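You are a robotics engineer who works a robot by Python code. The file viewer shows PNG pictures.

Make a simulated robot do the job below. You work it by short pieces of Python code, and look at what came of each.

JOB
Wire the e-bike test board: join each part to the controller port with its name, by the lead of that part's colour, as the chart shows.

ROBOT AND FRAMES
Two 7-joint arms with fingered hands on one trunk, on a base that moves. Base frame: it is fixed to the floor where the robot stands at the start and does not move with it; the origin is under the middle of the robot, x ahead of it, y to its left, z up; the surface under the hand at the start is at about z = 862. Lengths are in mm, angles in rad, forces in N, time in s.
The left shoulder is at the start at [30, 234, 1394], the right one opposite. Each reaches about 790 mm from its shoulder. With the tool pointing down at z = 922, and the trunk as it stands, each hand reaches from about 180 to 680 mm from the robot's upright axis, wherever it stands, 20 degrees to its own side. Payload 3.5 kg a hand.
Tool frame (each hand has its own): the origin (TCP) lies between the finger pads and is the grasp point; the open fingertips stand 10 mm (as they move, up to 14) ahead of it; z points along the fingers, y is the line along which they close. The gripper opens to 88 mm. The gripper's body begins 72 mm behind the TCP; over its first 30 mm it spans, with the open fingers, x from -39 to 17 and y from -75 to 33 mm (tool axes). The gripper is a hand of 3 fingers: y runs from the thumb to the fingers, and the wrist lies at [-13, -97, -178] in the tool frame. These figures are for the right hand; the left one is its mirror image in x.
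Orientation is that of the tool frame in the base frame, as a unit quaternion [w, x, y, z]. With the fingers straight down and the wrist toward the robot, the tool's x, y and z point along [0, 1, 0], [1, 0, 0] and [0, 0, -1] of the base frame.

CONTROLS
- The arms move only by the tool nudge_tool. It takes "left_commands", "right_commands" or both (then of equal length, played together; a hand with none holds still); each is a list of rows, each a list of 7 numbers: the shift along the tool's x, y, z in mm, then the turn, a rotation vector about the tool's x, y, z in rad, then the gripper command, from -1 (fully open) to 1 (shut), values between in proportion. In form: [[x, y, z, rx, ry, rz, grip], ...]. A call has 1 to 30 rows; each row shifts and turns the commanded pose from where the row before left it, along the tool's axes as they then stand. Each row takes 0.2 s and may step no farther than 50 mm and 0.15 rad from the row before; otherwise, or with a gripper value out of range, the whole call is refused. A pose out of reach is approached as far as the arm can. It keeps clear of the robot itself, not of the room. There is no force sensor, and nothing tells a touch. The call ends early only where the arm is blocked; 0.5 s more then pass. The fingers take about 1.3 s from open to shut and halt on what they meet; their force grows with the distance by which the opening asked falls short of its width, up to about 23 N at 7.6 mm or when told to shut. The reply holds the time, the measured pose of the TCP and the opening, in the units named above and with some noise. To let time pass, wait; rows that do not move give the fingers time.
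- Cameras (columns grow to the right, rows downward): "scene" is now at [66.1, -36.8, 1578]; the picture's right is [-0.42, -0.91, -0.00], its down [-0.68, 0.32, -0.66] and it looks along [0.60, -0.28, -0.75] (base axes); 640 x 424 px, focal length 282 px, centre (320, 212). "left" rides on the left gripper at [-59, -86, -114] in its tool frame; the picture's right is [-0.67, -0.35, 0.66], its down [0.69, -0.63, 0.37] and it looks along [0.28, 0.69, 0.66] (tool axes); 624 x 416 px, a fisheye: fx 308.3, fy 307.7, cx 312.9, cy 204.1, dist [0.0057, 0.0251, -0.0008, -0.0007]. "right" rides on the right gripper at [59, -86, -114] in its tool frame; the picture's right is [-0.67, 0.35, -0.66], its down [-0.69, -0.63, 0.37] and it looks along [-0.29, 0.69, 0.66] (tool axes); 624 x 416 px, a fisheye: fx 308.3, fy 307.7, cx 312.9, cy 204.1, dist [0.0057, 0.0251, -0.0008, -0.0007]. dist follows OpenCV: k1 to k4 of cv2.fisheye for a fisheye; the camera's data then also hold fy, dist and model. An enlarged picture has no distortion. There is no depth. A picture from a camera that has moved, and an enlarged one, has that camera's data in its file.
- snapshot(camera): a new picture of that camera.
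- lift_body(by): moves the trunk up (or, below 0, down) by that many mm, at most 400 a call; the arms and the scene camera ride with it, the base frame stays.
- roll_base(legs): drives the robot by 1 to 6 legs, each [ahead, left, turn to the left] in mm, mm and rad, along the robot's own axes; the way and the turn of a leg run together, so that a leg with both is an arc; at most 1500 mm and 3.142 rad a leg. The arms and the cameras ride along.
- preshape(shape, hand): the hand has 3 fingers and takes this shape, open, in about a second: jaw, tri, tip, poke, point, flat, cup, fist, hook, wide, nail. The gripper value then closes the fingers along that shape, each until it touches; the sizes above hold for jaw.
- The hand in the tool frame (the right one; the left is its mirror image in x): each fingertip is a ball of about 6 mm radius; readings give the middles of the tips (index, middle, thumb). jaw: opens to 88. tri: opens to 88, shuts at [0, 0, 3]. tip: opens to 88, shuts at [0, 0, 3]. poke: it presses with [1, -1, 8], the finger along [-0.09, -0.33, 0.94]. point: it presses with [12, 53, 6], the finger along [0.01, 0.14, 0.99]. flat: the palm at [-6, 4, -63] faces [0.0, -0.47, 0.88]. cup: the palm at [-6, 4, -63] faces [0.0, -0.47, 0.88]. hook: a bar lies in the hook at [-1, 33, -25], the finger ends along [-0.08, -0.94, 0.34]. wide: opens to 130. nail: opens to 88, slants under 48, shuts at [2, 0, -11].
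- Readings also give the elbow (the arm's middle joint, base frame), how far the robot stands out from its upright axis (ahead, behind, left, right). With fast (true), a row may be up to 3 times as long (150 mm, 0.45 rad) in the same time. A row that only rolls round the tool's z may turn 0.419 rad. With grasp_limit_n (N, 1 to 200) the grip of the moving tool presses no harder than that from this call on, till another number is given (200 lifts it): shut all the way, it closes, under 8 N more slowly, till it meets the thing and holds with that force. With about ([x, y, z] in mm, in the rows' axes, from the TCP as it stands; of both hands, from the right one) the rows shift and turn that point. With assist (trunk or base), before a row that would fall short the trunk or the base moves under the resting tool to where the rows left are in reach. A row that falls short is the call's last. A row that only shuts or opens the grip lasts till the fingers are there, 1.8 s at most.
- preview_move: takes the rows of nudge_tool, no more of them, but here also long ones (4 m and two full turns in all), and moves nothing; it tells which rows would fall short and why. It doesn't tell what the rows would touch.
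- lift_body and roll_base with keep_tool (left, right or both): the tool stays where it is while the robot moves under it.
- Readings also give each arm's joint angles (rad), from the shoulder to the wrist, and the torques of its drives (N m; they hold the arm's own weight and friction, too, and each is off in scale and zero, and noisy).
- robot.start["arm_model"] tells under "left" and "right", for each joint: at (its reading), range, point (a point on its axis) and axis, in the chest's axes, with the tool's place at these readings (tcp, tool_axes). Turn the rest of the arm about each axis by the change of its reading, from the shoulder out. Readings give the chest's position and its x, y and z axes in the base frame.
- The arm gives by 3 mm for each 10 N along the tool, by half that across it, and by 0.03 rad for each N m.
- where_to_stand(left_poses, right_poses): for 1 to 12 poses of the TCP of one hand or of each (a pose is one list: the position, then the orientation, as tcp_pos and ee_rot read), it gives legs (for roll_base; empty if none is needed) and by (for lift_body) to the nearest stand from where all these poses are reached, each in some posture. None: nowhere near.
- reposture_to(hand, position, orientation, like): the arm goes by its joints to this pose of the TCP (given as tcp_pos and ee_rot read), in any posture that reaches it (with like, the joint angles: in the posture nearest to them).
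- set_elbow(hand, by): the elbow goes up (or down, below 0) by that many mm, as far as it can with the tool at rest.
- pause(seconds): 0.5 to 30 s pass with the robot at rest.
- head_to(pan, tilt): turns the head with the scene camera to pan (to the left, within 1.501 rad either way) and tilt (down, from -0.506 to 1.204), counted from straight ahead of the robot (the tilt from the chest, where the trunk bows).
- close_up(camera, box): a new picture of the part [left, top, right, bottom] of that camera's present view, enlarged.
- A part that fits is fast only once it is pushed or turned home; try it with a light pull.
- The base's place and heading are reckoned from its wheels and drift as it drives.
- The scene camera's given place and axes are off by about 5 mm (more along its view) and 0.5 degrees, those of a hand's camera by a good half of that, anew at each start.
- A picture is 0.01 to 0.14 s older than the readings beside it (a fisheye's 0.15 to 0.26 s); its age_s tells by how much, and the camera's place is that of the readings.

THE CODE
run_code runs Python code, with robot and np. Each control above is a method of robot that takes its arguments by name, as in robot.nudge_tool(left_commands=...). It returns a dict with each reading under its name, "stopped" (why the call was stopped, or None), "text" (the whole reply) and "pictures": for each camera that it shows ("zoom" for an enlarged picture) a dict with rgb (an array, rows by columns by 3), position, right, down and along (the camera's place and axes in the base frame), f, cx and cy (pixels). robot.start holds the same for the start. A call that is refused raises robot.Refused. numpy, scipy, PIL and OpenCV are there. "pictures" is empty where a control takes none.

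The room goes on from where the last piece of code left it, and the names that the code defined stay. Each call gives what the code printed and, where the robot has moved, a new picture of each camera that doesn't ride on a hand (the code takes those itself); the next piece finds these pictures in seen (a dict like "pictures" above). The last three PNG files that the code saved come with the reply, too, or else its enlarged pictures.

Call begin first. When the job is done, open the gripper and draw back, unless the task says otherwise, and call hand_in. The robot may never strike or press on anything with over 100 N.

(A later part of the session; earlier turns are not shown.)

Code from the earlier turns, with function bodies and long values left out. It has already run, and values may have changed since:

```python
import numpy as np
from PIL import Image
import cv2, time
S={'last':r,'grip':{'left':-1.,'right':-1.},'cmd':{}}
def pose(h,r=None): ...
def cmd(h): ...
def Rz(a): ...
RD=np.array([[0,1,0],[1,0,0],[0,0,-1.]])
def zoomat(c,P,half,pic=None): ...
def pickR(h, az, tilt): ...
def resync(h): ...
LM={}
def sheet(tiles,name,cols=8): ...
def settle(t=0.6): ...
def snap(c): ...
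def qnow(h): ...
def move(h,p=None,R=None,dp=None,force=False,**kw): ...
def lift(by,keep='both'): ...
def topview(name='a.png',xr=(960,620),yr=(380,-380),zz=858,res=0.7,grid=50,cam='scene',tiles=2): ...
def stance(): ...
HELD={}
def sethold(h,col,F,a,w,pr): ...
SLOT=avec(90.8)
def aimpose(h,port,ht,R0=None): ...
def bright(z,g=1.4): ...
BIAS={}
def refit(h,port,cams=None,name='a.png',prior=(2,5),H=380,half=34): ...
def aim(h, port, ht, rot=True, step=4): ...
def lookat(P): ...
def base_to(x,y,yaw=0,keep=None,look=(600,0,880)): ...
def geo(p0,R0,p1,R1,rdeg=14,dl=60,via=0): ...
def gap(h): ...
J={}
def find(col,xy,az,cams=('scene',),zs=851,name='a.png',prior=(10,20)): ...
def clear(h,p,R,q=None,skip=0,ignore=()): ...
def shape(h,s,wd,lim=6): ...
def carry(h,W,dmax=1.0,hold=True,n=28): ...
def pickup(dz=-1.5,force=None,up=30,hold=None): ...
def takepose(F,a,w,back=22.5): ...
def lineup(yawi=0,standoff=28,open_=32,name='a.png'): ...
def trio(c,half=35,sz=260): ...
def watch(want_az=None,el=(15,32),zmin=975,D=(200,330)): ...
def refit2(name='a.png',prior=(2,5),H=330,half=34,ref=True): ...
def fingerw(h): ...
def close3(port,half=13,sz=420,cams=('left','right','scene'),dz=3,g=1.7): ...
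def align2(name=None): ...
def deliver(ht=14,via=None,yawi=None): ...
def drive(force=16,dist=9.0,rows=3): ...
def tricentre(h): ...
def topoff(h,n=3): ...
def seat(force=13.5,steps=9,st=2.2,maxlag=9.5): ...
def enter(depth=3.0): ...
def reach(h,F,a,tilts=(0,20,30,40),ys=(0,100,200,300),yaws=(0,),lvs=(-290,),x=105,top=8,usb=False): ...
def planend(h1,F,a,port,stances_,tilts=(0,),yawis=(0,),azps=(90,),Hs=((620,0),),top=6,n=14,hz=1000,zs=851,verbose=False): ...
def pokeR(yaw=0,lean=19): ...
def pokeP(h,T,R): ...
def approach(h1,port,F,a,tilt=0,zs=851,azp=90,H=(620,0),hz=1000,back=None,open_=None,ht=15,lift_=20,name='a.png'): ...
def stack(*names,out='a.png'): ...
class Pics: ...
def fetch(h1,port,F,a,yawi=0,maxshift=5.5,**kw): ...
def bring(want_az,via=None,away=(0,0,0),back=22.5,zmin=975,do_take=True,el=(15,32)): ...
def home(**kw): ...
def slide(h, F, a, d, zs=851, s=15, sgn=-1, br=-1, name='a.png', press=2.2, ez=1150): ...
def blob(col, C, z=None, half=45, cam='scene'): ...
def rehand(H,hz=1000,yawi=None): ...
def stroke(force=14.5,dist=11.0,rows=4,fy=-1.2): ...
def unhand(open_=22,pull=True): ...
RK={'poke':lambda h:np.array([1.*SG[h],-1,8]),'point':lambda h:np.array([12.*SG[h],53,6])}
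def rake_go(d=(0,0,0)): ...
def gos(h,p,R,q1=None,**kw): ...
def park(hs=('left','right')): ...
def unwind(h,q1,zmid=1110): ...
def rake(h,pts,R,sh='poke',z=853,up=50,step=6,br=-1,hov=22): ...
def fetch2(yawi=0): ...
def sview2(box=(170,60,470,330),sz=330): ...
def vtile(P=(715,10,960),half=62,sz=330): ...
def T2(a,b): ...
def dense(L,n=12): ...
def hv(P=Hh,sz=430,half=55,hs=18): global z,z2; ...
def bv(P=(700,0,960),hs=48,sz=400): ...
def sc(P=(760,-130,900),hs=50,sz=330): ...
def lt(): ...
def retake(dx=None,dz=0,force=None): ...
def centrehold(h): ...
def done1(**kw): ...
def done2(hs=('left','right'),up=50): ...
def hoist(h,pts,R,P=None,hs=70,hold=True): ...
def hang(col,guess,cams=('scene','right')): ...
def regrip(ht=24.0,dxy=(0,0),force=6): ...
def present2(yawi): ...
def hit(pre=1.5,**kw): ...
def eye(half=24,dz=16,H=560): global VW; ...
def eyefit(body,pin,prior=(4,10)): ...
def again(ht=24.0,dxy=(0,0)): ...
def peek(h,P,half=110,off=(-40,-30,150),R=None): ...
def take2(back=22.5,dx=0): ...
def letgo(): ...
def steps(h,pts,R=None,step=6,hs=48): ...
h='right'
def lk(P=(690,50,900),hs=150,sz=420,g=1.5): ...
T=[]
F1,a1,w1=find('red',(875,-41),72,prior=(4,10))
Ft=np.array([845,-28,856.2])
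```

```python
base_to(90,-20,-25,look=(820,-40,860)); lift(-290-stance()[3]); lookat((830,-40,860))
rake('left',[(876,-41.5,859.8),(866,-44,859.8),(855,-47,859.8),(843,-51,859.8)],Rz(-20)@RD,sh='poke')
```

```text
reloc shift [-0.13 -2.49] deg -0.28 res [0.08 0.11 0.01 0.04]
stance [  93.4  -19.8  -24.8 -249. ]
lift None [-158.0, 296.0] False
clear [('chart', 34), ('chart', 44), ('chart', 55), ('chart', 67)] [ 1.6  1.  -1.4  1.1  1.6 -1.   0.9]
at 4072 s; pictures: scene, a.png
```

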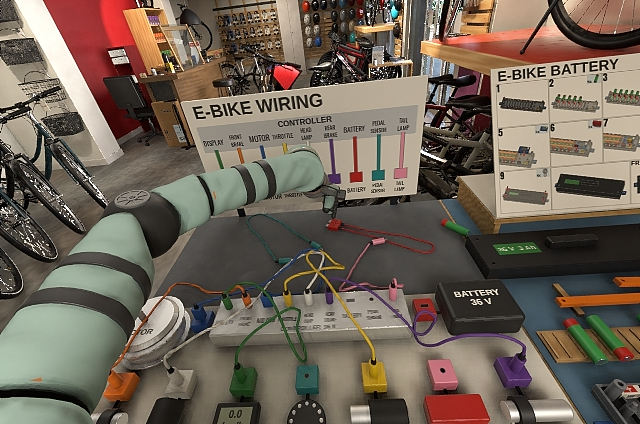

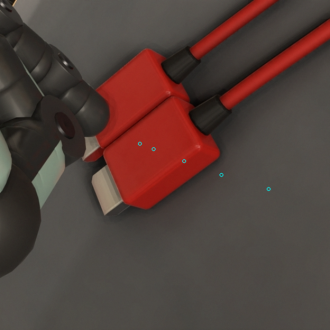

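```python
rake_go(); topview('a.png',(930,770),(40,-180),res=0.35,tiles=1)
```

```text
[ 0.6 -0.2  1.7] [0.5 0.3 3.1] [ 1.5 -1.1 -1.3] [ 0.   0.1 -0.7]
at 4080 s; pictures: scene, b.png, a.png
```

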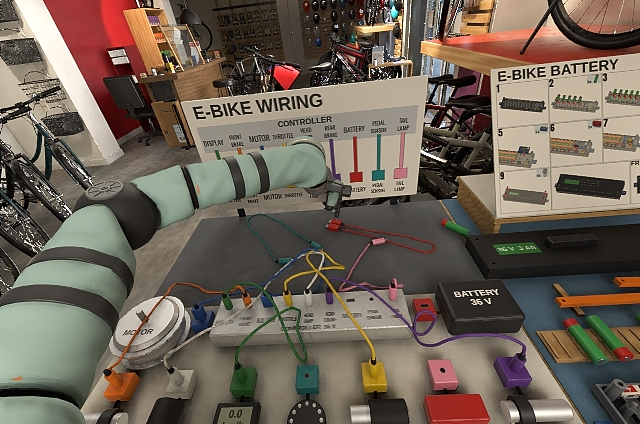

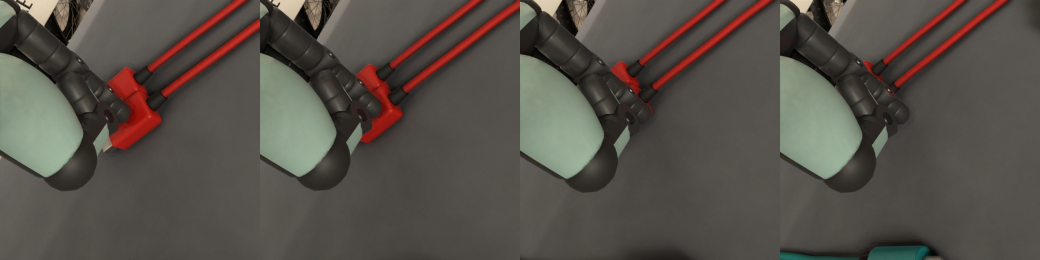

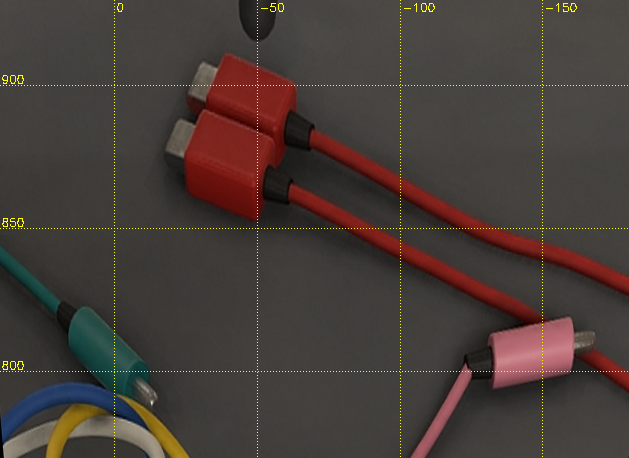

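```python
rake('left',[(882.5,-45,859.5),(876,-43,858.5),(868,-43,857),(857,-45,856),(846,-48,856)],Rz(-20)@RD,sh='poke')
```

```text
clear [('chart', 28), ('chart', 34), ('chart', 42), ('chart', 53), ('chart', 64)] [ 1.7  1.  -1.5  1.1  1.6 -0.9  0.9]
at 4084 s; pictures: scene, a.png
```

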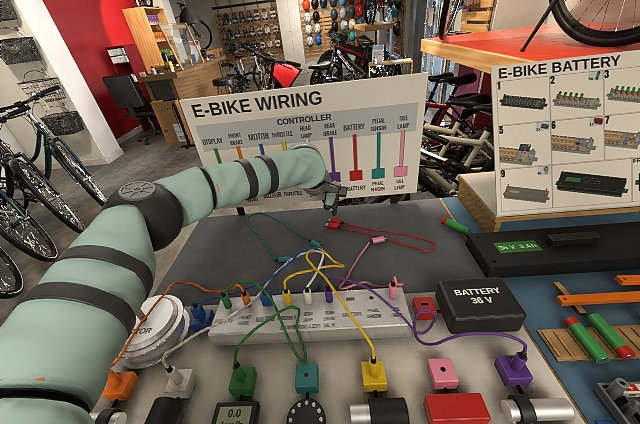

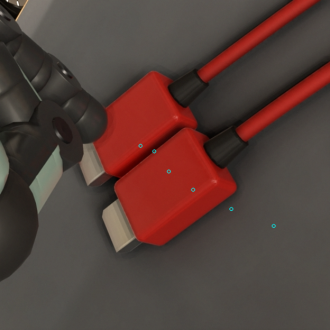

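```python
rake_go(d=(1.8,-0.8,0.8)); topview('a.png',(930,770),(40,-180),res=0.35,tiles=1)
```

```text
[0.3 0.1 2.6] [ 0.4 -2.3  4. ] [ 0.8 -0.   4.6] [ 2.2 -0.4  4.8] blocked
at 4092 s; pictures: scene, b.png, a.png
```

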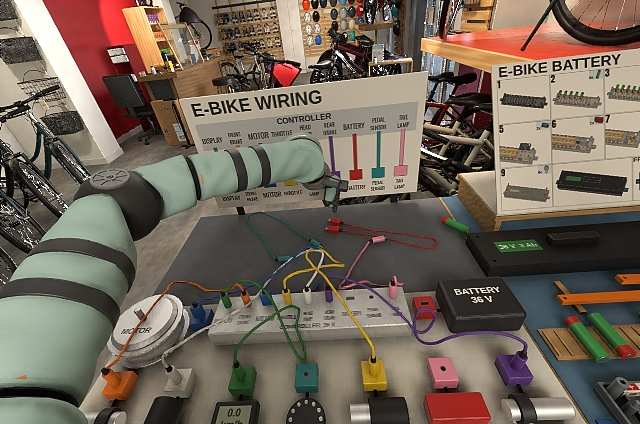

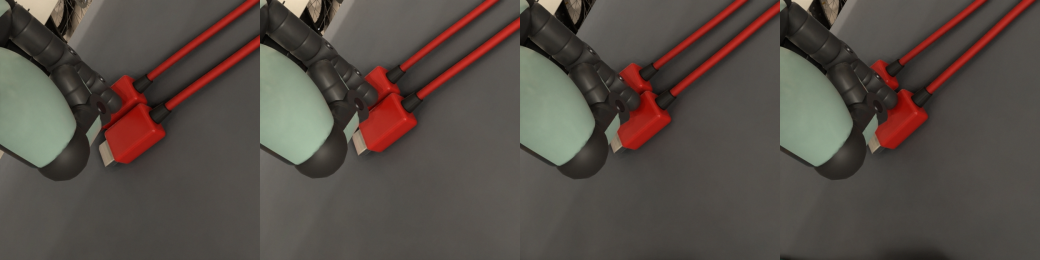

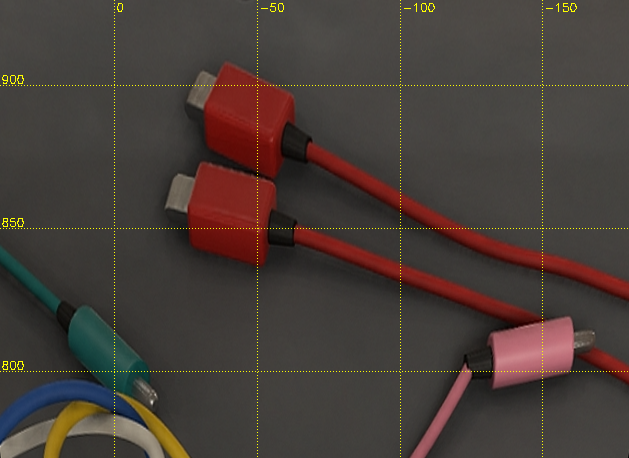

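```python
rake('left',[(872,-44,857),(864,-44,855.5),(853,-45,855.5)],Rz(-20)@RD,sh='poke'); rake_go(); topview('a.png',(930,770),(40,-180),res=0.35,tiles=1)
```

```text
clear [('chart', 38), ('chart', 46), ('chart', 57)] [ 1.7  1.  -1.5  1.1  1.6 -0.9  1. ]
[ 0.6  0.5 -0.7] [-0.8 -0.5  0.1] [-0.2 -0.8 -0. ]
at 4101 s; pictures: scene, b.png, a.png
```

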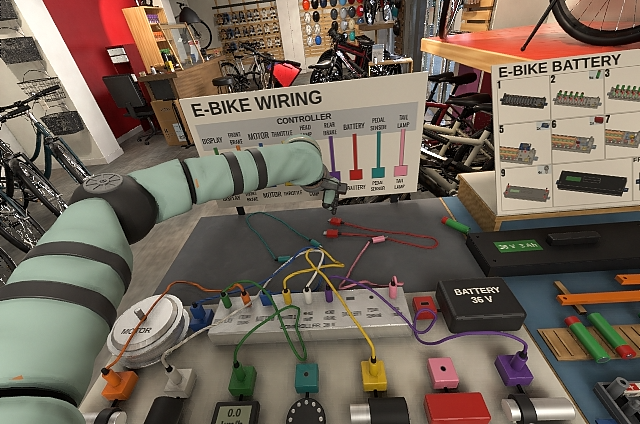

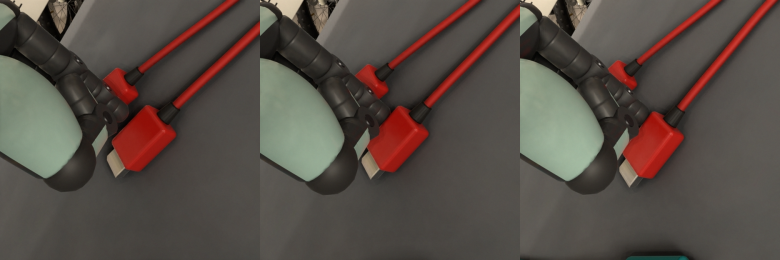

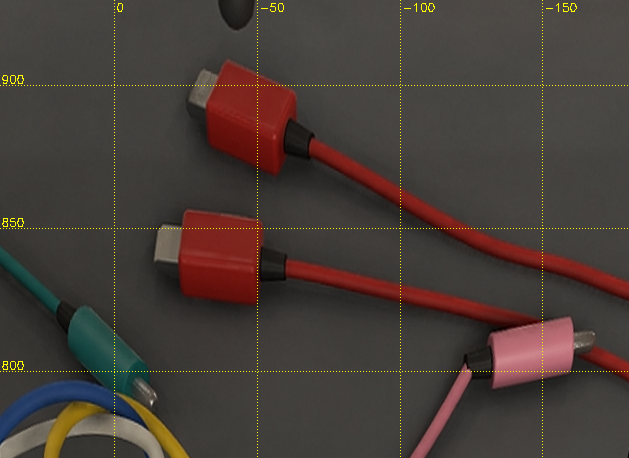

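```python
F,a,w=find('red',(839,-37),84,prior=(6,12))
planend('left',F,a,'c_red',[tuple(stance())],tilts=(0,15),yawis=(0,),azps=(90,105,115),Hs=((680,-60),(700,-60),(690,-100)),hz=1030,top=5)
```

```text
red front [843.52 -23.43 856.24] az 82.3 el 0.1 w [-0.99  0.13  0.  ]
6 bad 
2.6 (np.float64(93.44503785011162), np.float64(-19.803451766998954), np.float64(-24.829510615580443), -290.0) tilt 0 azp 105 (680, -60) yawi 0 0.5 2.0 [ 1.4  1.5 -0.9  1.5] [ 1.7 -0.5  1.6] [ 0.9 -1.9 -1.2 -1.6] [ 1.5 -2.   0.9 -1.9]
2.6 (np.float64(93.44503785011162), np.float64(-19.803451766998954), np.float64(-24.829510615580443), -290.0) tilt 0 azp 115 (680, -60) yawi 0 0.7 1.9 [ 1.4  1.5 -1.1  1.5] [ 2.1 -0.5  1. ] [ 1.2 -2.1 -0.7 -1.8] [ 1.5 -2.2  1.2 -2. ]
2.8 (np.float64(93.44503785011162), np.float64(-19.803451766998954), np.float64(-24.829510615580443), -290.0) tilt 15 azp 105 (680, -60) yawi 0 0.7 2.0 [ 1.3  1.6 -1.1  1.5] [ 1.7 -0.4  1.5] [ 0.9 -1.9 -1.2 -1.6] [ 1.5 -2.   0.9 -1.9]
2.9 (np.float64(93.44503785011162), np.float64(-19.803451766998954), np.float64(-24.829510615580443), -290.0) tilt 15 azp 115 (680, -60) yawi 0 1.0 1.9 [ 1.3  1.4 -1.4  1.5] [ 2.1 -0.5  1. ] [ 1.2 -2.1 -0.7 -1.8] [ 1.5 -2.2  1.2 -2. ]
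3.2 (np.float64(93.44503785011162), np.float64(-19.803451766998954), np.float64(-24.829510615580443), -290.0) tilt 0 azp 115 (700, -60) yawi 0 0.7 2.5 [ 1.4  1.5 -1.1  1.5] [ 2.2 -0.6  0.9] [ 1.1 -2.2 -0.8 -1.7] [ 1.5 -2.2  1.2 -2. ]
at 4101 s; pictures: a.png
```

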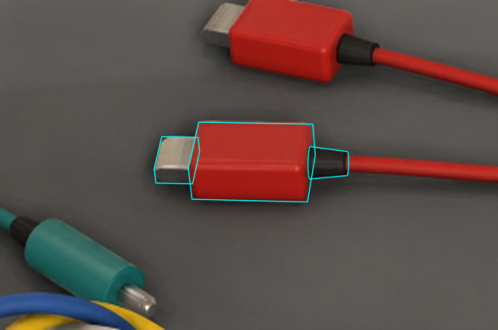

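```python
planend('left',np.array([730,-30,856.2]),a,'c_red',[(87,-60,0,-270),(87,0,0,-270),(87,-20,-10,-270),(87,40,0,-270),(87,-20,0,-290)],tilts=(0,),yawis=(0,),azps=(90,105),Hs=((660,-40),(680,-20),(680,-60)),hz=1030,top=8)
approach('left','c_red',F,a,tilt=0,azp=105,H=(680,-60),hz=1030)
```

```text
0 bad 
2.5 (87, -60, 0, -270) tilt 0 azp 90 (680, -60) yawi 0 0.6 1.9 [ 1.3  1.4 -1.1  1.6] [ 1.4 -0.6  2. ] [ 1.2 -2.3 -1.1 -1.6] [ 1.9 -2.3  1.3 -1.6]
2.7 (87, -20, 0, -290) tilt 0 azp 105 (660, -40) yawi 0 0.6 2.1 [ 1.3  1.5 -1.2  1.6] [ 1.8 -0.7  1.4] [ 1.7 -2.2 -0.6 -1.9] [ 2.  -2.5  1.5 -1.9]
2.7 (87, -20, 0, -290) tilt 0 azp 105 (680, -20) yawi 0 0.7 2.0 [ 1.3  1.5 -1.2  1.6] [ 1.9 -0.8  1.3] [ 1.6 -2.2 -0.6 -1.9] [ 2.  -2.5  1.5 -1.9]
2.8 (87, -60, 0, -270) tilt 0 azp 90 (680, -20) yawi 0 0.5 2.3 [ 1.3  1.4 -1.1  1.6] [ 1.5 -0.5  1.8] [ 1.2 -2.3 -1.  -1.6] [ 1.9 -2.3  1.3 -1.6]
2.8 (87, -60, 0, -270) tilt 0 azp 105 (680, -20) yawi 0 0.8 2.0 [ 1.3  1.4 -1.1  1.6] [ 1.9 -0.8  1.1] [1.5 0.4 0.5 1.1] [ 1.9  1.5 -1.5  2.2]
2.8 (87, 0, 0, -270) tilt 0 azp 105 (660, -40) yawi 0 0.7 2.2 [ 1.2  1.4 -1.1  1.6] [ 1.7 -0.6  1.4] [ 1.7 -2.3 -0.7 -1.9] [ 2.  -2.4  1.2 -1.7]
2.8 (87, -20, -10, -270) tilt 0 azp 105 (660, -40) yawi 0 0.6 2.1 [ 1.5  1.4 -1.2  1.7] [ 1.7 -0.5  1.4] [ 1.4 -2.2 -0.7 -1.9] [ 1.8 -2.5  1.4 -1.9]
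2.8 (87, 40, 0, -270) tilt 0 azp 90 (660, -40) yawi 0 1.0 1.8 [ 1.   1.5 -1.1  1.5] [ 1.3 -0.9  2.2] [ 1.3 -2.1 -1.3 -1.7] [ 2.1 -2.4  1.  -1.6]
clear [('chart', 69), ('plug_c_yellow', 106), ('plug_c_blue', 107)] q [ 1.9  1.1 -1.9  1.4  1.5 -0.9  1.5]
red front [842.71 -23.46 856.27] az 82.5 el 0.2 w [-0.99  0.13 -0.  ]
shift [-0.8 -0.   0. ] score 241
at 4108 s; pictures: scene, a.png
```

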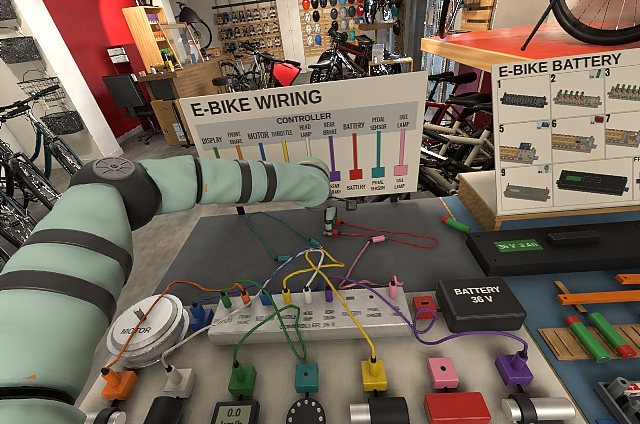

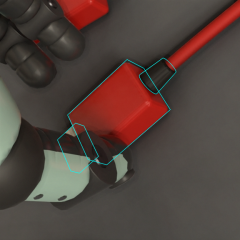

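```python
print(pickup()); h='left'; a_=np.array(Image.open('a.png')); T=[]
for dp in ([0,0,40],[-15,-10,50]):
    move(h,dp=dp,step=10,quiet=True); settle(0.5); T.append(sc((810,-130,880),45,300))
Image.fromarray(np.hstack(T)).save('b.png'); print(gap(h))
```

```text
tips z [857.6 857.9 857.5] gap 24.8 [[-4.9, 10.9, 3.2], [8.5, 11.4, 3.1], [0.0, -13.6, 2.1]]
True
24.200000000000003
at 4119 s; pictures: scene, a.png, b.png
```

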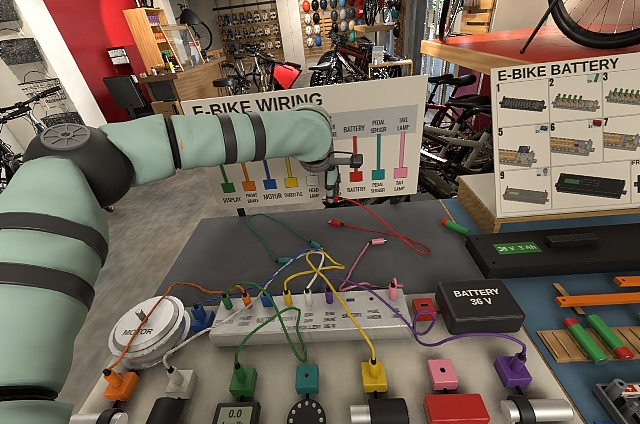

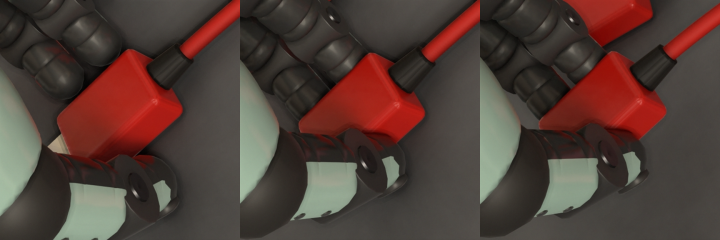

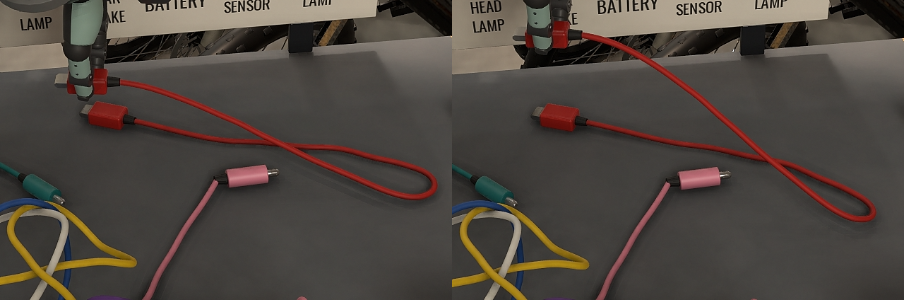

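```python
carry(h,geo(*cmd(h),np.array([740,-60,1040.]),cmd(h)[1],dl=40)); 
base_to(87,-25,-3,keep='left',look=(680,-40,980)); resync('left'); resync('right'); J['Hc']=np.array([675,-45,1035.]); present2(0)
```

```text
reloc shift [0.01 1.15] deg 0.12 res [0.   0.04 0.01 0.04]
stance [  83.8  -22.8   -2.8 -288. ]
held [15.6 -2.8 -0.2] [ 0.99 -0.08 -0.14] | a [ 0.13  0.79 -0.6 ] tip-port [ 68.6 -28.5 123.4] yaw 77.1 ties [None, None]
take posture [ 1.8  1.  -1.7  1.5 -2.3 -0.8 -1.8] [('plug_c_pink', 92), ('plug_c_purple', 102), ('plug_c_white', 114)]
  [ 0.73  1.74  0.07  2.36  1.78 -1.53  0.71] tcp [ 528. -352. 1079.] elb [ 215. -557. 1143.] wr [ 387. -341. 1224.] cam [ 390. -309. 1133.] z [ 0.4 -0.4 -0.8]
  [ 0.83  1.71 -0.1   2.46  1.36 -1.46  0.48] tcp [ 559. -355. 1097.] elb [ 227. -557. 1135.] wr [ 383. -322. 1193.] cam [ 407. -324. 1099.] z [ 0.6 -0.6 -0.5]
  [ 0.84  1.67 -0.28  2.46  0.94 -1.4   0.26] tcp [ 590. -373. 1108.] elb [ 235. -557. 1123.] wr [ 399. -323. 1156.] cam [ 440. -356. 1075.] z [ 0.7 -0.7 -0.2]
  [ 0.83  1.58 -0.45  2.46  0.52 -1.34  0.03] tcp [ 610. -362. 1102.] elb [ 251. -556. 1094.] wr [ 412. -318. 1107.] cam [ 466. -371. 1047.] z [ 0.8 -0.6  0.2]
  [ 0.84  1.41 -0.62  2.46  0.1  -1.27 -0.2 ] tcp [ 616. -310. 1092.] elb [ 278. -546. 1046.] wr [ 417. -295. 1055.] cam [ 486. -354. 1022.] z [ 0.8 -0.4  0.5]
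  [ 0.88  1.25 -0.8   2.46 -0.31 -1.21 -0.43] tcp [ 597. -240. 1100.] elb [ 305. -527. 1008.] wr [ 413. -261. 1016.] cam [ 492. -317. 1017.] z [ 0.7 -0.2  0.7]
  [ 0.96  1.19 -0.97  2.27 -0.73 -1.15 -0.65] tcp [ 607. -215. 1101.] elb [ 325. -514. 1000.] wr [ 453. -258.  976.] cam [ 517. -313. 1023.] z [0.4 0.1 0.9]
  [ 1.11  1.2  -1.15  2.03 -1.15 -1.09 -0.88] tcp [ 620. -192. 1101.] elb [ 344. -507. 1022.] wr [ 510. -282.  957.] cam [ 537. -310. 1045.] z [0.1 0.5 0.9]
  [ 1.33  1.24 -1.32  1.8  -1.57 -1.02 -1.11] tcp [ 633. -170. 1100.] elb [ 361. -501. 1065.] wr [ 568. -320.  981.] cam [ 548. -296. 1072.] z [-0.1  0.9  0.4]
  [ 1.6   1.25 -1.49  1.63 -1.99 -0.96 -1.34] tcp [ 647. -147. 1098.] elb [ 376. -488. 1117.] wr [ 612. -340. 1045.] cam [ 558. -273. 1090.] z [-0.1  1.  -0.2]
  [ 1.9   1.22 -1.67  1.54 -2.4  -0.9  -1.56] tcp [ 660. -124. 1096.] elb [ 387. -464. 1172.] wr [ 633. -323. 1125.] cam [ 573. -252. 1099.] z [ 0.1  0.8 -0.6]
[[], [], [], [], [], ['elbow'], ['elbow'], [], [], [], []]
Traceback (most recent call last):
  File "code475", line 2, in <module>
    base_to(87,-25,-3,keep='left',look=(680,-40,980)); resync('left'); resync('right'); J['Hc']=np.array([675,-45,1035.]); present2(0)
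                                                                                                                           ~~~~~~~~^^^
  File "code349", line 7, in present2
    lineup(yawi); PC.add()
    ~~~~~~^^^^^^
  File "code182", line 11, in lineup
    shape(h2,'tri',open_); assert go(h2,W[0][0],R2,q1=path[0],quiet=True,lift=15)
                                  ~~^^^^^^^^^^^^^^^^^^^^^^^^^^^^^^^^^^^^^^^^^^^^^
AssertionError
at 4137 s; pictures: scene, c.png
```

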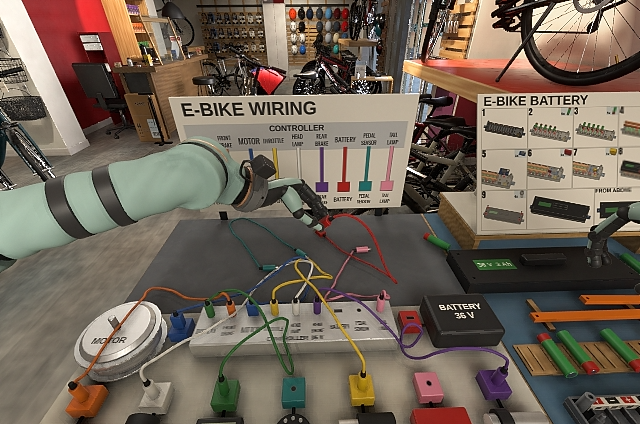

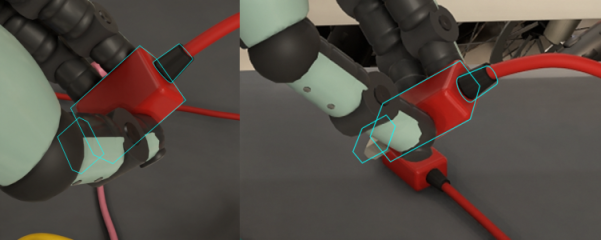

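```python
lift(35,keep='left'); resync('left'); resync('right'); lookat(J['Hc']-[0,0,50])
refit('left','c_white',cams=('left','scene'),prior=(3,12),H=300); a_=np.array(Image.open('a.png')); Image.fromarray(a_).save('b.png')
lineup(0)
```

```text
lift None [-196.0, 259.0] False
held [12.9 -2.7  1. ] [ 0.98 -0.1  -0.15] | a [ 0.11  0.8  -0.59] tip-port [ 67.7 -29.1 125.2] yaw 78.1 ties [None, None]
take posture [ 1.6  0.9 -1.5  1.4  0.3  0.8  1. ] [('plug_c_pink', 92), ('plug_c_purple', 104), ('plug_c_white', 115)]
h2 camera says [-0.4  0.4  0.2] [ 0.07 -0.07 -0.07]
at 4149 s; pictures: scene, b.png, a.png
```

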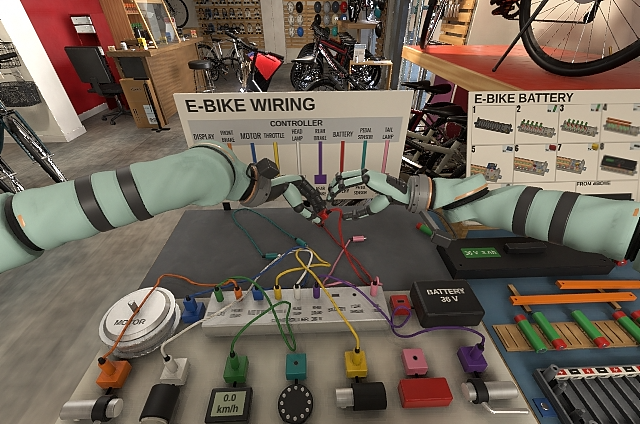

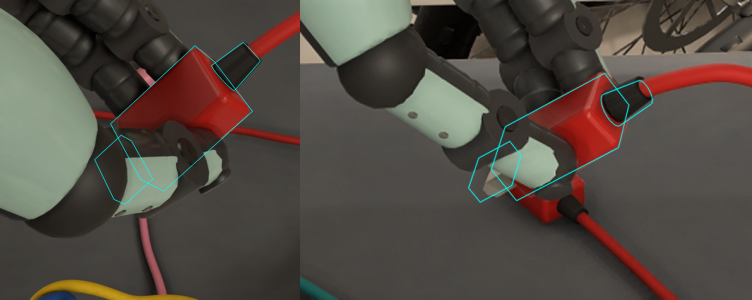

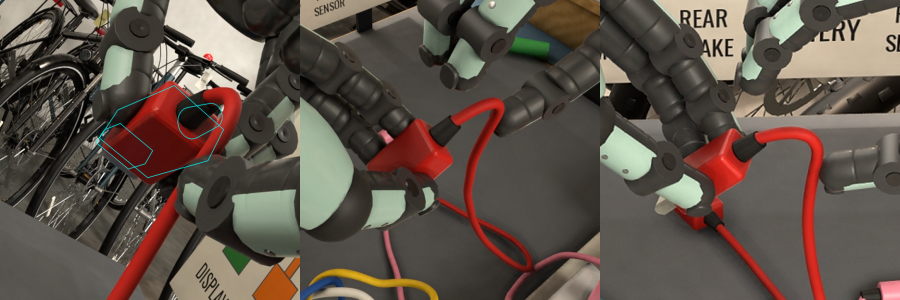

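```python
h2='right'; F,a,w=J['seen']; P2,R2=takepose(F,a,w,22.5); P2=P2-0.7*J['err2']; T=[]
for d in (18,9):
    move(h2,P2-a*d,R2,step=5,quiet=True,force=True); settle(0.5); T.append(trio(F-22*a,sz=300))
Image.fromarray(np.vstack(T)).save('a.png'); print(R2.round(2))
```

```text
[[-0.98  0.16  0.11]
 [ 0.18  0.57  0.8 ]
 [ 0.07  0.81 -0.59]]
at 4152 s; pictures: scene, a.png
```

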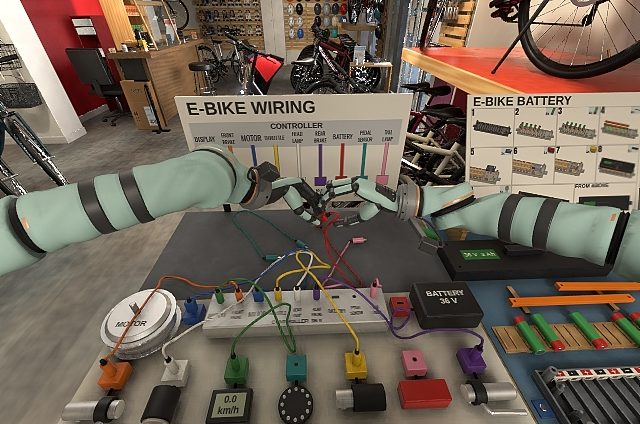

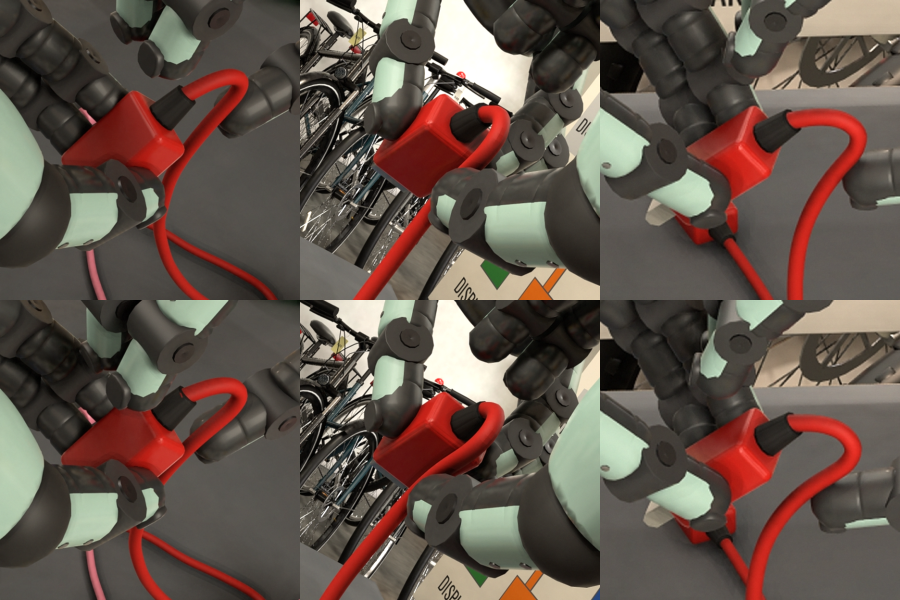

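```python
ex=R2[:,0]; T=[]
move(h2,P2-a*38,R2,step=6,quiet=True,force=True); move(h2,P2-a*38+ex*18,step=6,quiet=True,force=True); settle(0.5); T.append(trio(F-30*a,sz=260))
move(h2,P2-a*17+ex*18,step=5,quiet=True,force=True); settle(0.5); T.append(trio(F-30*a,sz=260))
move(h2,P2-a*17,step=4,quiet=True,force=True); settle(0.5); T.append(trio(F-30*a,sz=260))
Image.fromarray(np.vstack(T)).save('a.png')
```

```text
at 4159 s; pictures: scene, a.png
```

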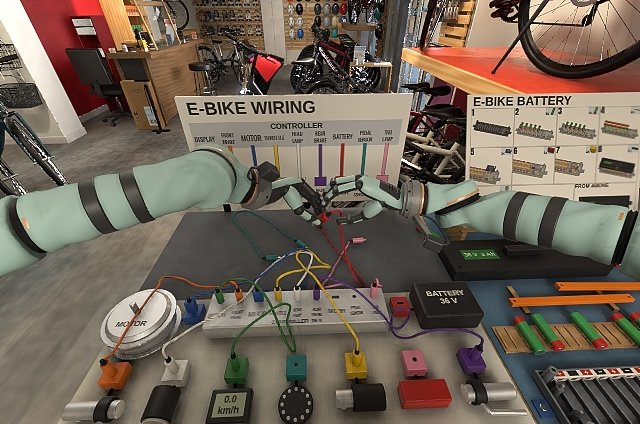

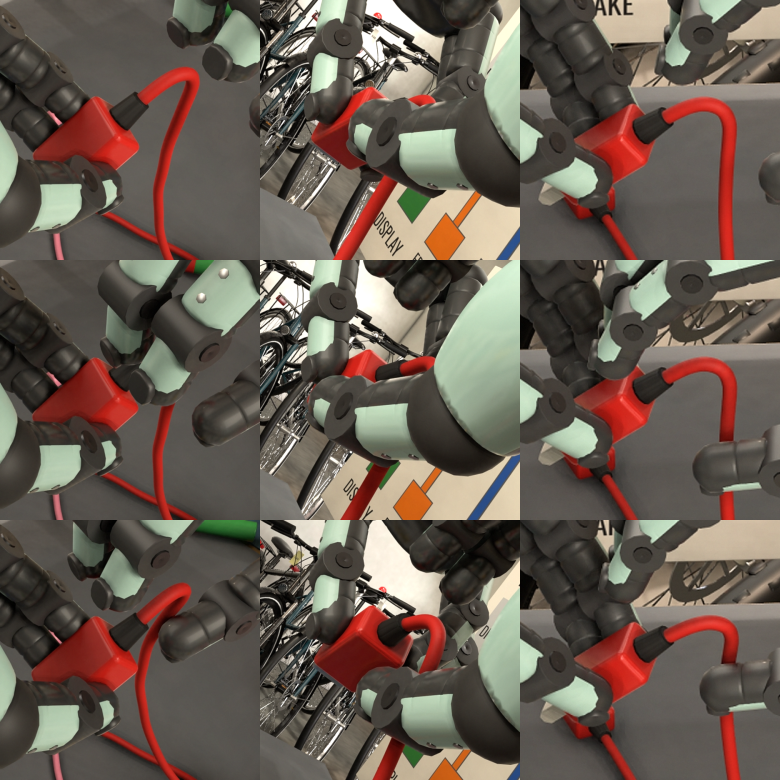

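```python
take2(); Image.fromarray(trio(F-18*a,sz=330)).save('a.png')
```

```text
[[6.3, 9.9, 3.7], [-8.1, 8.4, 2.9], [0.0, -10.3, 1.8]] gap 19.5 w 7.5
centre [-0.   0.8  2.8]
at 4165 s; pictures: scene, b.png, a.png
```

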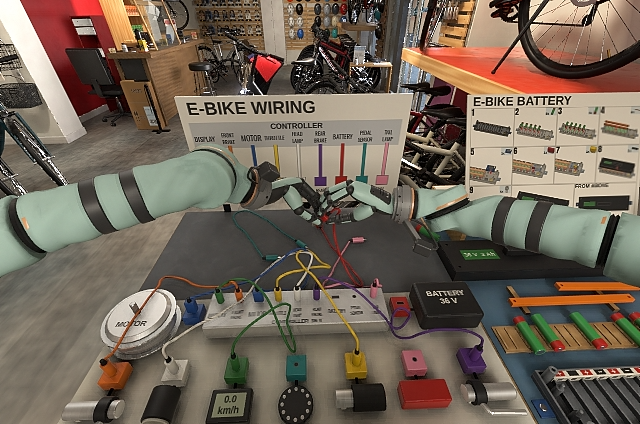

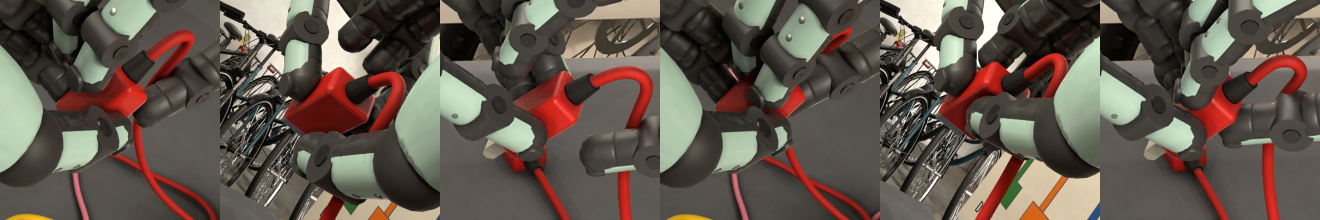

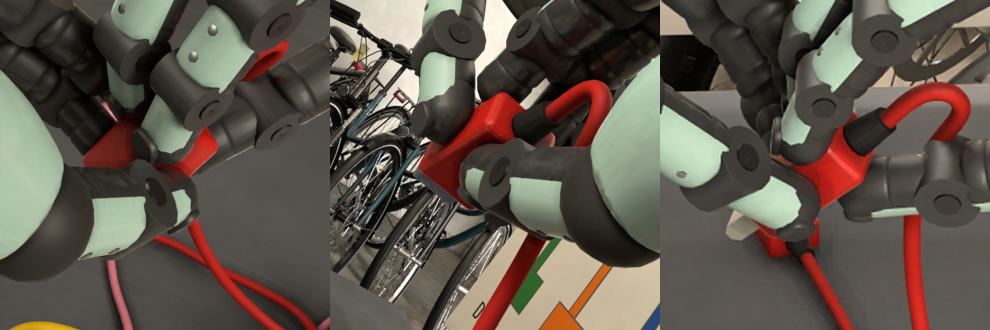

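```python
h='right'; letgo(); print(gap(h)); fingerw(h); move('left',dp=[0,70,30],step=25,quiet=True)
port='c_red'; P,R=aimpose(h,LM[port],14,RD); print(P)
carry(h,geo(*cmd(h),P+[45,-12,70],R,rdeg=16)); settle(0.5); lookat(LM[port]); Image.fromarray(sc((640,-80,930),60,450)).save('b.png'); print(qnow(h).round(1),gap(h))
```

```text
held [-1.8 -0.1 24.9] [-0.07  0.01  1.  ] | a [ 0.18  0.79 -0.59] tip-port [ 69.6 -28.4 126.3] yaw 75.3 ties [None, None]
19.05
[609.3  -69.35 945.79]
[ 2.3  0.8 -1.9  1.7  1.7 -1.   1.7] 19.55
at 4181 s; pictures: scene, b.png
```

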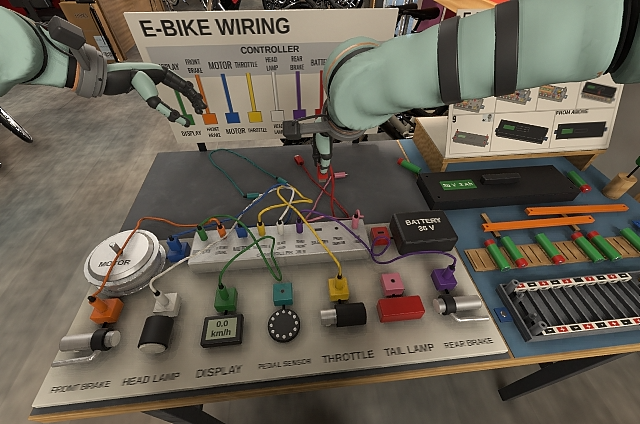

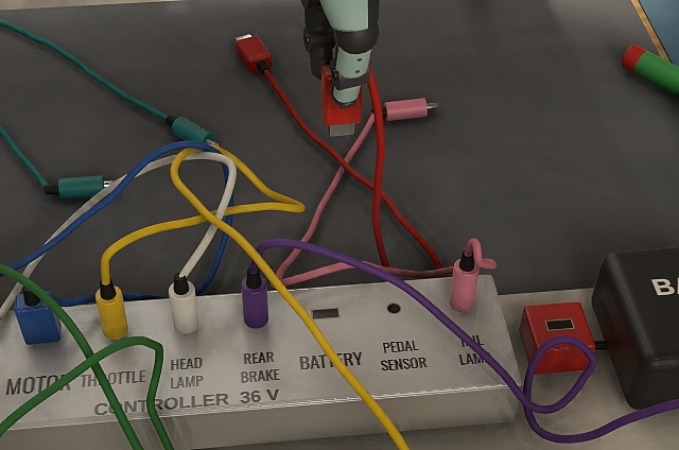

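```python
J['ref']=None
print('clear',clear(h,P-[0,0,29],R,skip=25,ignore=(port,'ctrl')))
carry(h,geo(*cmd(h),P+[42,-12,3],R,dl=25)); carry(h,geo(*cmd(h),P+[0,0,0],R,dl=15)); settle(0.5)
watch(want_az=140,zmin=985,el=(20,36)); lookat(LM[port]); refit2(prior=(4,10),H=330); Image.fromarray(sc((607,-70,930),40,450)).save('b.png')
```

```text
clear [('plug_c_purple', 22), ('plug_c_pink', 45), ('plug_c_white', 54)]
observer left [638.  48. 997.] view from [-0.44  0.71  0.55] dist 251 35
held [-3.3  0.5 26.1] [-0.14  0.02  0.99] | lean [ 0.9 -4.3] tip-port [ 0.8 -2.7 13.9] yaw 0.0 ties [[0.1, -0.4, 0.2], [-0.0, -0.3, 0.4]]
at 4193 s; pictures: scene, a.png, b.png
```

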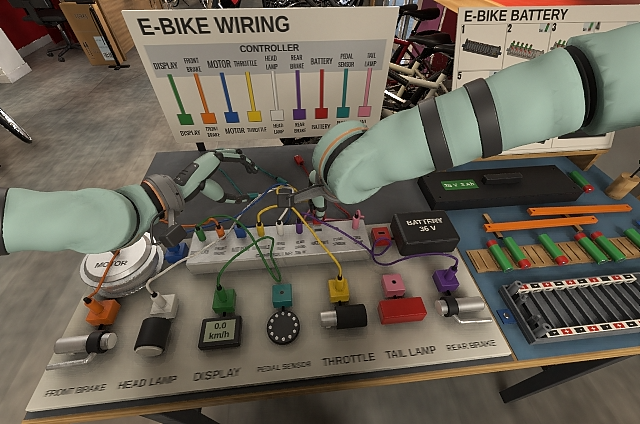

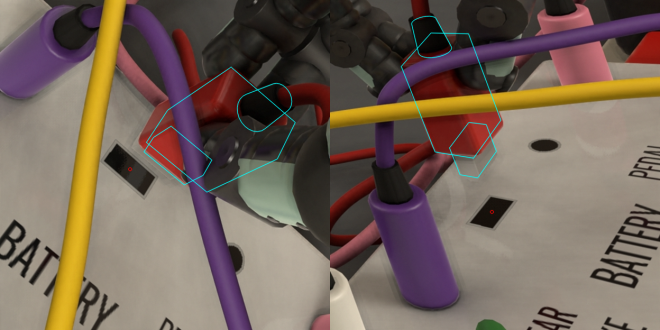

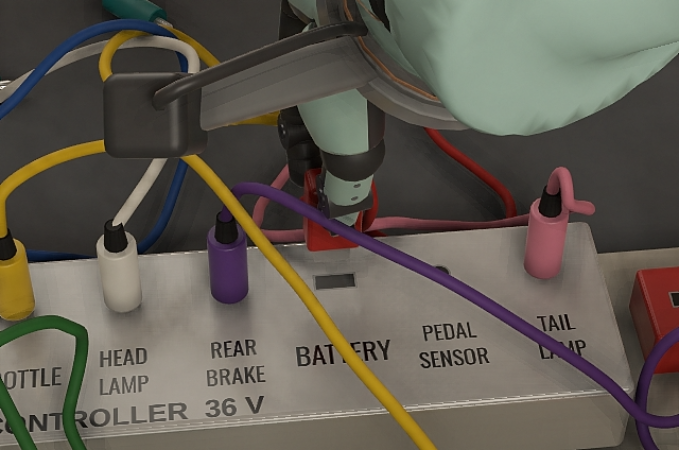

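```python
align2('b.png'); Image.fromarray(close3(port)).save('a.png'); print(S['last']['right_fingertips'])
```

```text
right at [609.28 -70.08 938.2 ] w 6.9 q [ 2.11  0.82 -1.87  1.93  1.41 -1.03  2.02] elbow [ 424. -356. 1245.]
held [-4.9 -0.7 25.1] [-0.18  0.02  0.98] | lean [ 0.1 -2.4] tip-port [ 0.5 -1.8  6.2] yaw -0.1 ties [[1.4, 0.5, 0.5], [-0.0, -0.4, 0.5]]
right at [609.63 -69.   934.7 ] w 6.9 q [ 2.08  0.84 -1.85  1.94  1.36 -0.99  2.04] elbow [ 423. -363. 1239.]
held [-4.1 -0.7 24.6] [-0.15 -0.    0.99] | lean [-1.2  2.3] tip-port [-0.1  1.6  3.3] yaw -0.2 ties [[0.8, 0.0, 0.4], [0.1, -0.3, 0.4]]
[[7.5, 8.9, 2.8], [-8.1, 8.4, 2.9], [0.1, -9.6, 2.4]]
at 4196 s; pictures: scene, b.png, a.png
```

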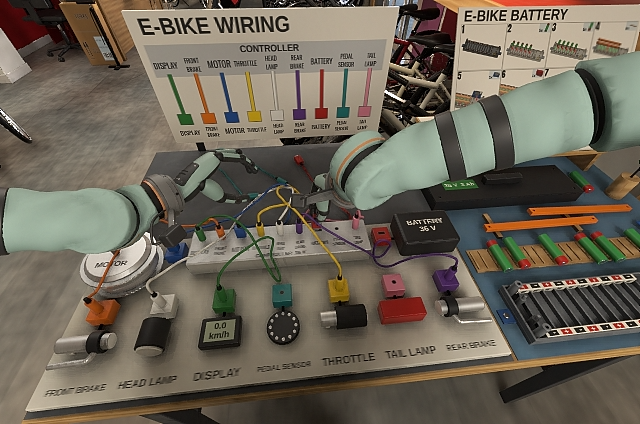

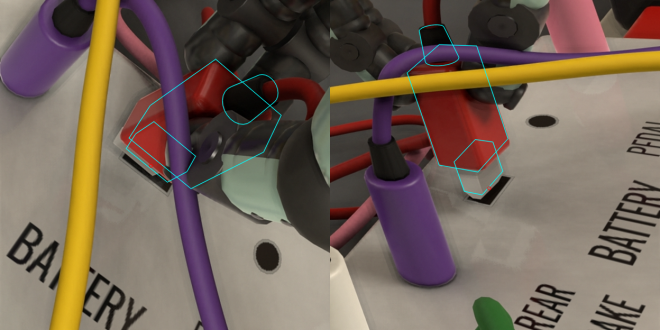

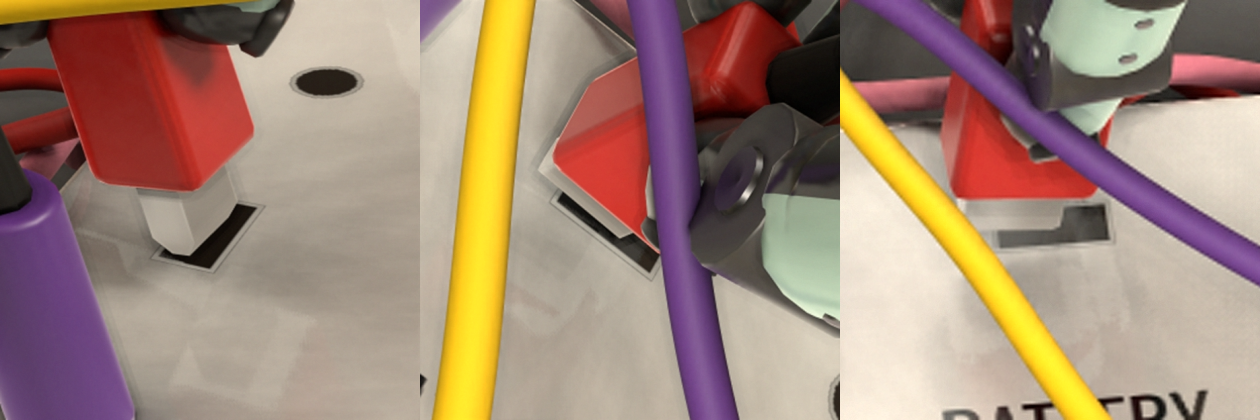

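```python
def zs3(port,half=11,cams=('left','right','scene'),sz=520,g=1.6,dz=3):
    global Z3; Z3={}; T=[]
    for c in cams:
        pic=snap(c); d=np.linalg.norm(LM[port]-pic['position']); z=zoomat(c,LM[port]+[0,0,dz],max(half*pic['f']/d,8),pic)
        H,W=z['rgb'].shape[:2]; x0=(W-H)//2; im=np.array(bright(z,g))[:,x0:x0+H]; Z3[c]=(z,x0,H/sz); im=cv2.resize(im,(sz,sz),interpolation=cv2.INTER_CUBIC)
        for k in range(0,sz,50):
            cv2.line(im,(k,0),(k,6),(0,255,255),1); cv2.line(im,(0,k),(6,k),(0,255,255),1)
        T.append(im)
    Image.fromarray(np.hstack(T)).save('a.png')
def ray3(c,u,v):
    z,x0,s=Z3[c]; U,V=x0+u*s,v*s; d=np.array(z['right'])*(U-z['cx'])/z['f']+np.array(z['down'])*(V-z['cy'])/z['f']+np.array(z['along']); return np.array(z['position'],float),d/np.linalg.norm(d)
def onz3(c,u,v,zz):
    o,d=ray3(c,u,v); return o+d*(zz-o[2])/d[2]
zs3(port)
```

```text
at 4196 s; pictures: a.png
```

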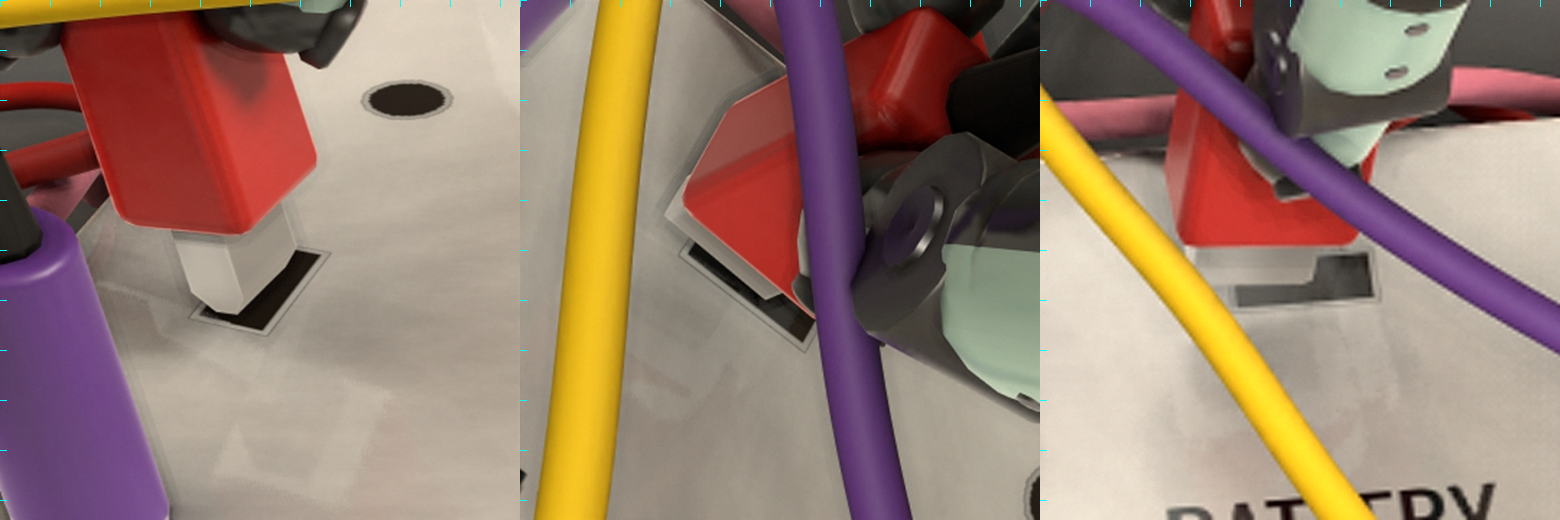

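```python
def tri3(d,corr=None):
    A=np.zeros((3,3)); b=np.zeros(3)
    for c,(u,v) in d.items():
        o,e=ray3(c,u,v); o=o+(corr[c] if corr else 0); M=np.eye(3)-np.outer(e,e); A+=M; b+=M@o
    return np.linalg.solve(A,b)
Pz=LM[port][2]
sl={'left':[(263,331),(322,252)],'right':[(168,254),(284,342)],'scene':[(196,307),(332,296)]}
corr={}
for c,v in sl.items():
    q=np.array([onz3(c,*u,Pz) for u in v]); print(c,q.round(1).tolist(),np.linalg.norm(q[0]-q[1]).round(1)); corr[c]=(LM[port]+[-2.6,0,0])-q.mean(0)
NL=tri3({'left':(240,313),'right':(145,215)},corr); NR=tri3({'left':(295,252),'right':(245,298),'scene':(271,284)},corr)
print(NL-LM[port],NR-LM[port],SLOT)
```

```text
left [[605.7, -61.9, 897.8], [606.1, -75.7, 897.8]] 13.8
right [[605.2, -62.8, 897.8], [605.5, -76.1, 897.8]] 13.3
scene [[606.2, -62.6, 897.8], [606.4, -75.9, 897.8]] 13.3
[-3.86 11.13  5.12] [-3.75 -0.54  4.28] [-0.01  1.    0.  ]
at 4196 s; pictures: none, as the robot has not moved
```

```python
def line3(d):
    N=[]
    for c,(u1,u2) in d.items():
        n=np.cross(ray3(c,*u1)[1],ray3(c,*u2)[1]); N.append(n/np.linalg.norm(n))
    v=np.linalg.svd(np.array(N))[2][-1]; return v*-np.sign(v[2])
print('near-left edge',np.degrees(line3({'left':((243,234),(188,20)),'right':((166,205),(368,100))})))
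print('far-left edge',np.degrees(line3({'left':((116,218),(62,40)),'right':((215,101),(395,12))})))
print('body bottom NL',tri3({'left':(243,234),'right':(166,205),'scene':(143,246)},corr)-LM[port],'NR',tri3({'left':(317,162),'right':(297,320),'scene':(316,244)},corr)-LM[port])
print(pose(h)[0]-LM[port],pose(h)[1].round(3),HELD[h])
```

```text
near-left edge [  1.34   5.05 -57.06]
far-left edge [ -3.86   9.74 -56.33]
body bottom NL [-7.14 11.82 15.04] NR [-6.5  -4.05 12.78]
[ 0.43  0.63 36.8 ] [[-0.06  1.   -0.03]
 [ 0.98  0.07  0.19]
 [ 0.19 -0.01 -0.98]] {'col': 'red', 'F': array([-4.07, -0.74, 24.6 ]), 'a': array([-0.15, -0.  ,  0.99]), 'w': array([-0.99, -0.05, -0.15])}
at 4196 s; pictures: none, as the robot has not moved
```

```python
print(BIAS)
def setm(dF,lean,yaw=0):
    h=J['h2']; a=np.array([np.radians(lean[0]),np.radians(lean[1]),-1.]); a/=np.linalg.norm(a); w=Rz(yaw)@SLOT; w=w-a*(w@a); w/=np.linalg.norm(w); pr=pose(h); pr=(pr[0]+BIAS.get(h,np.zeros(3)),pr[1])
    w=w*np.sign(w@(pr[1]@HELD[h]['w'])); F=LM[J['port']]+np.array(dF,float); sethold(h,J['col'],F,a,w,pr); S['fit']=(F,a,w)
setm((-1.55,4.2,13.7),(-0.5,6.5)); aim(h,port,2.2); settle(0.5); zs3(port)
```

```text
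{'right': array([0.78, 0.02, 0.4 ]), 'left': array([ 0.05, -0.26,  0.43])}
right at [608.57 -69.6  932.  ] w 6.9 q [ 2.12  0.78 -1.89  1.91  1.44 -1.08  2.01] elbow [ 424. -339. 1246.]
at 4197 s; pictures: scene, a.png
```

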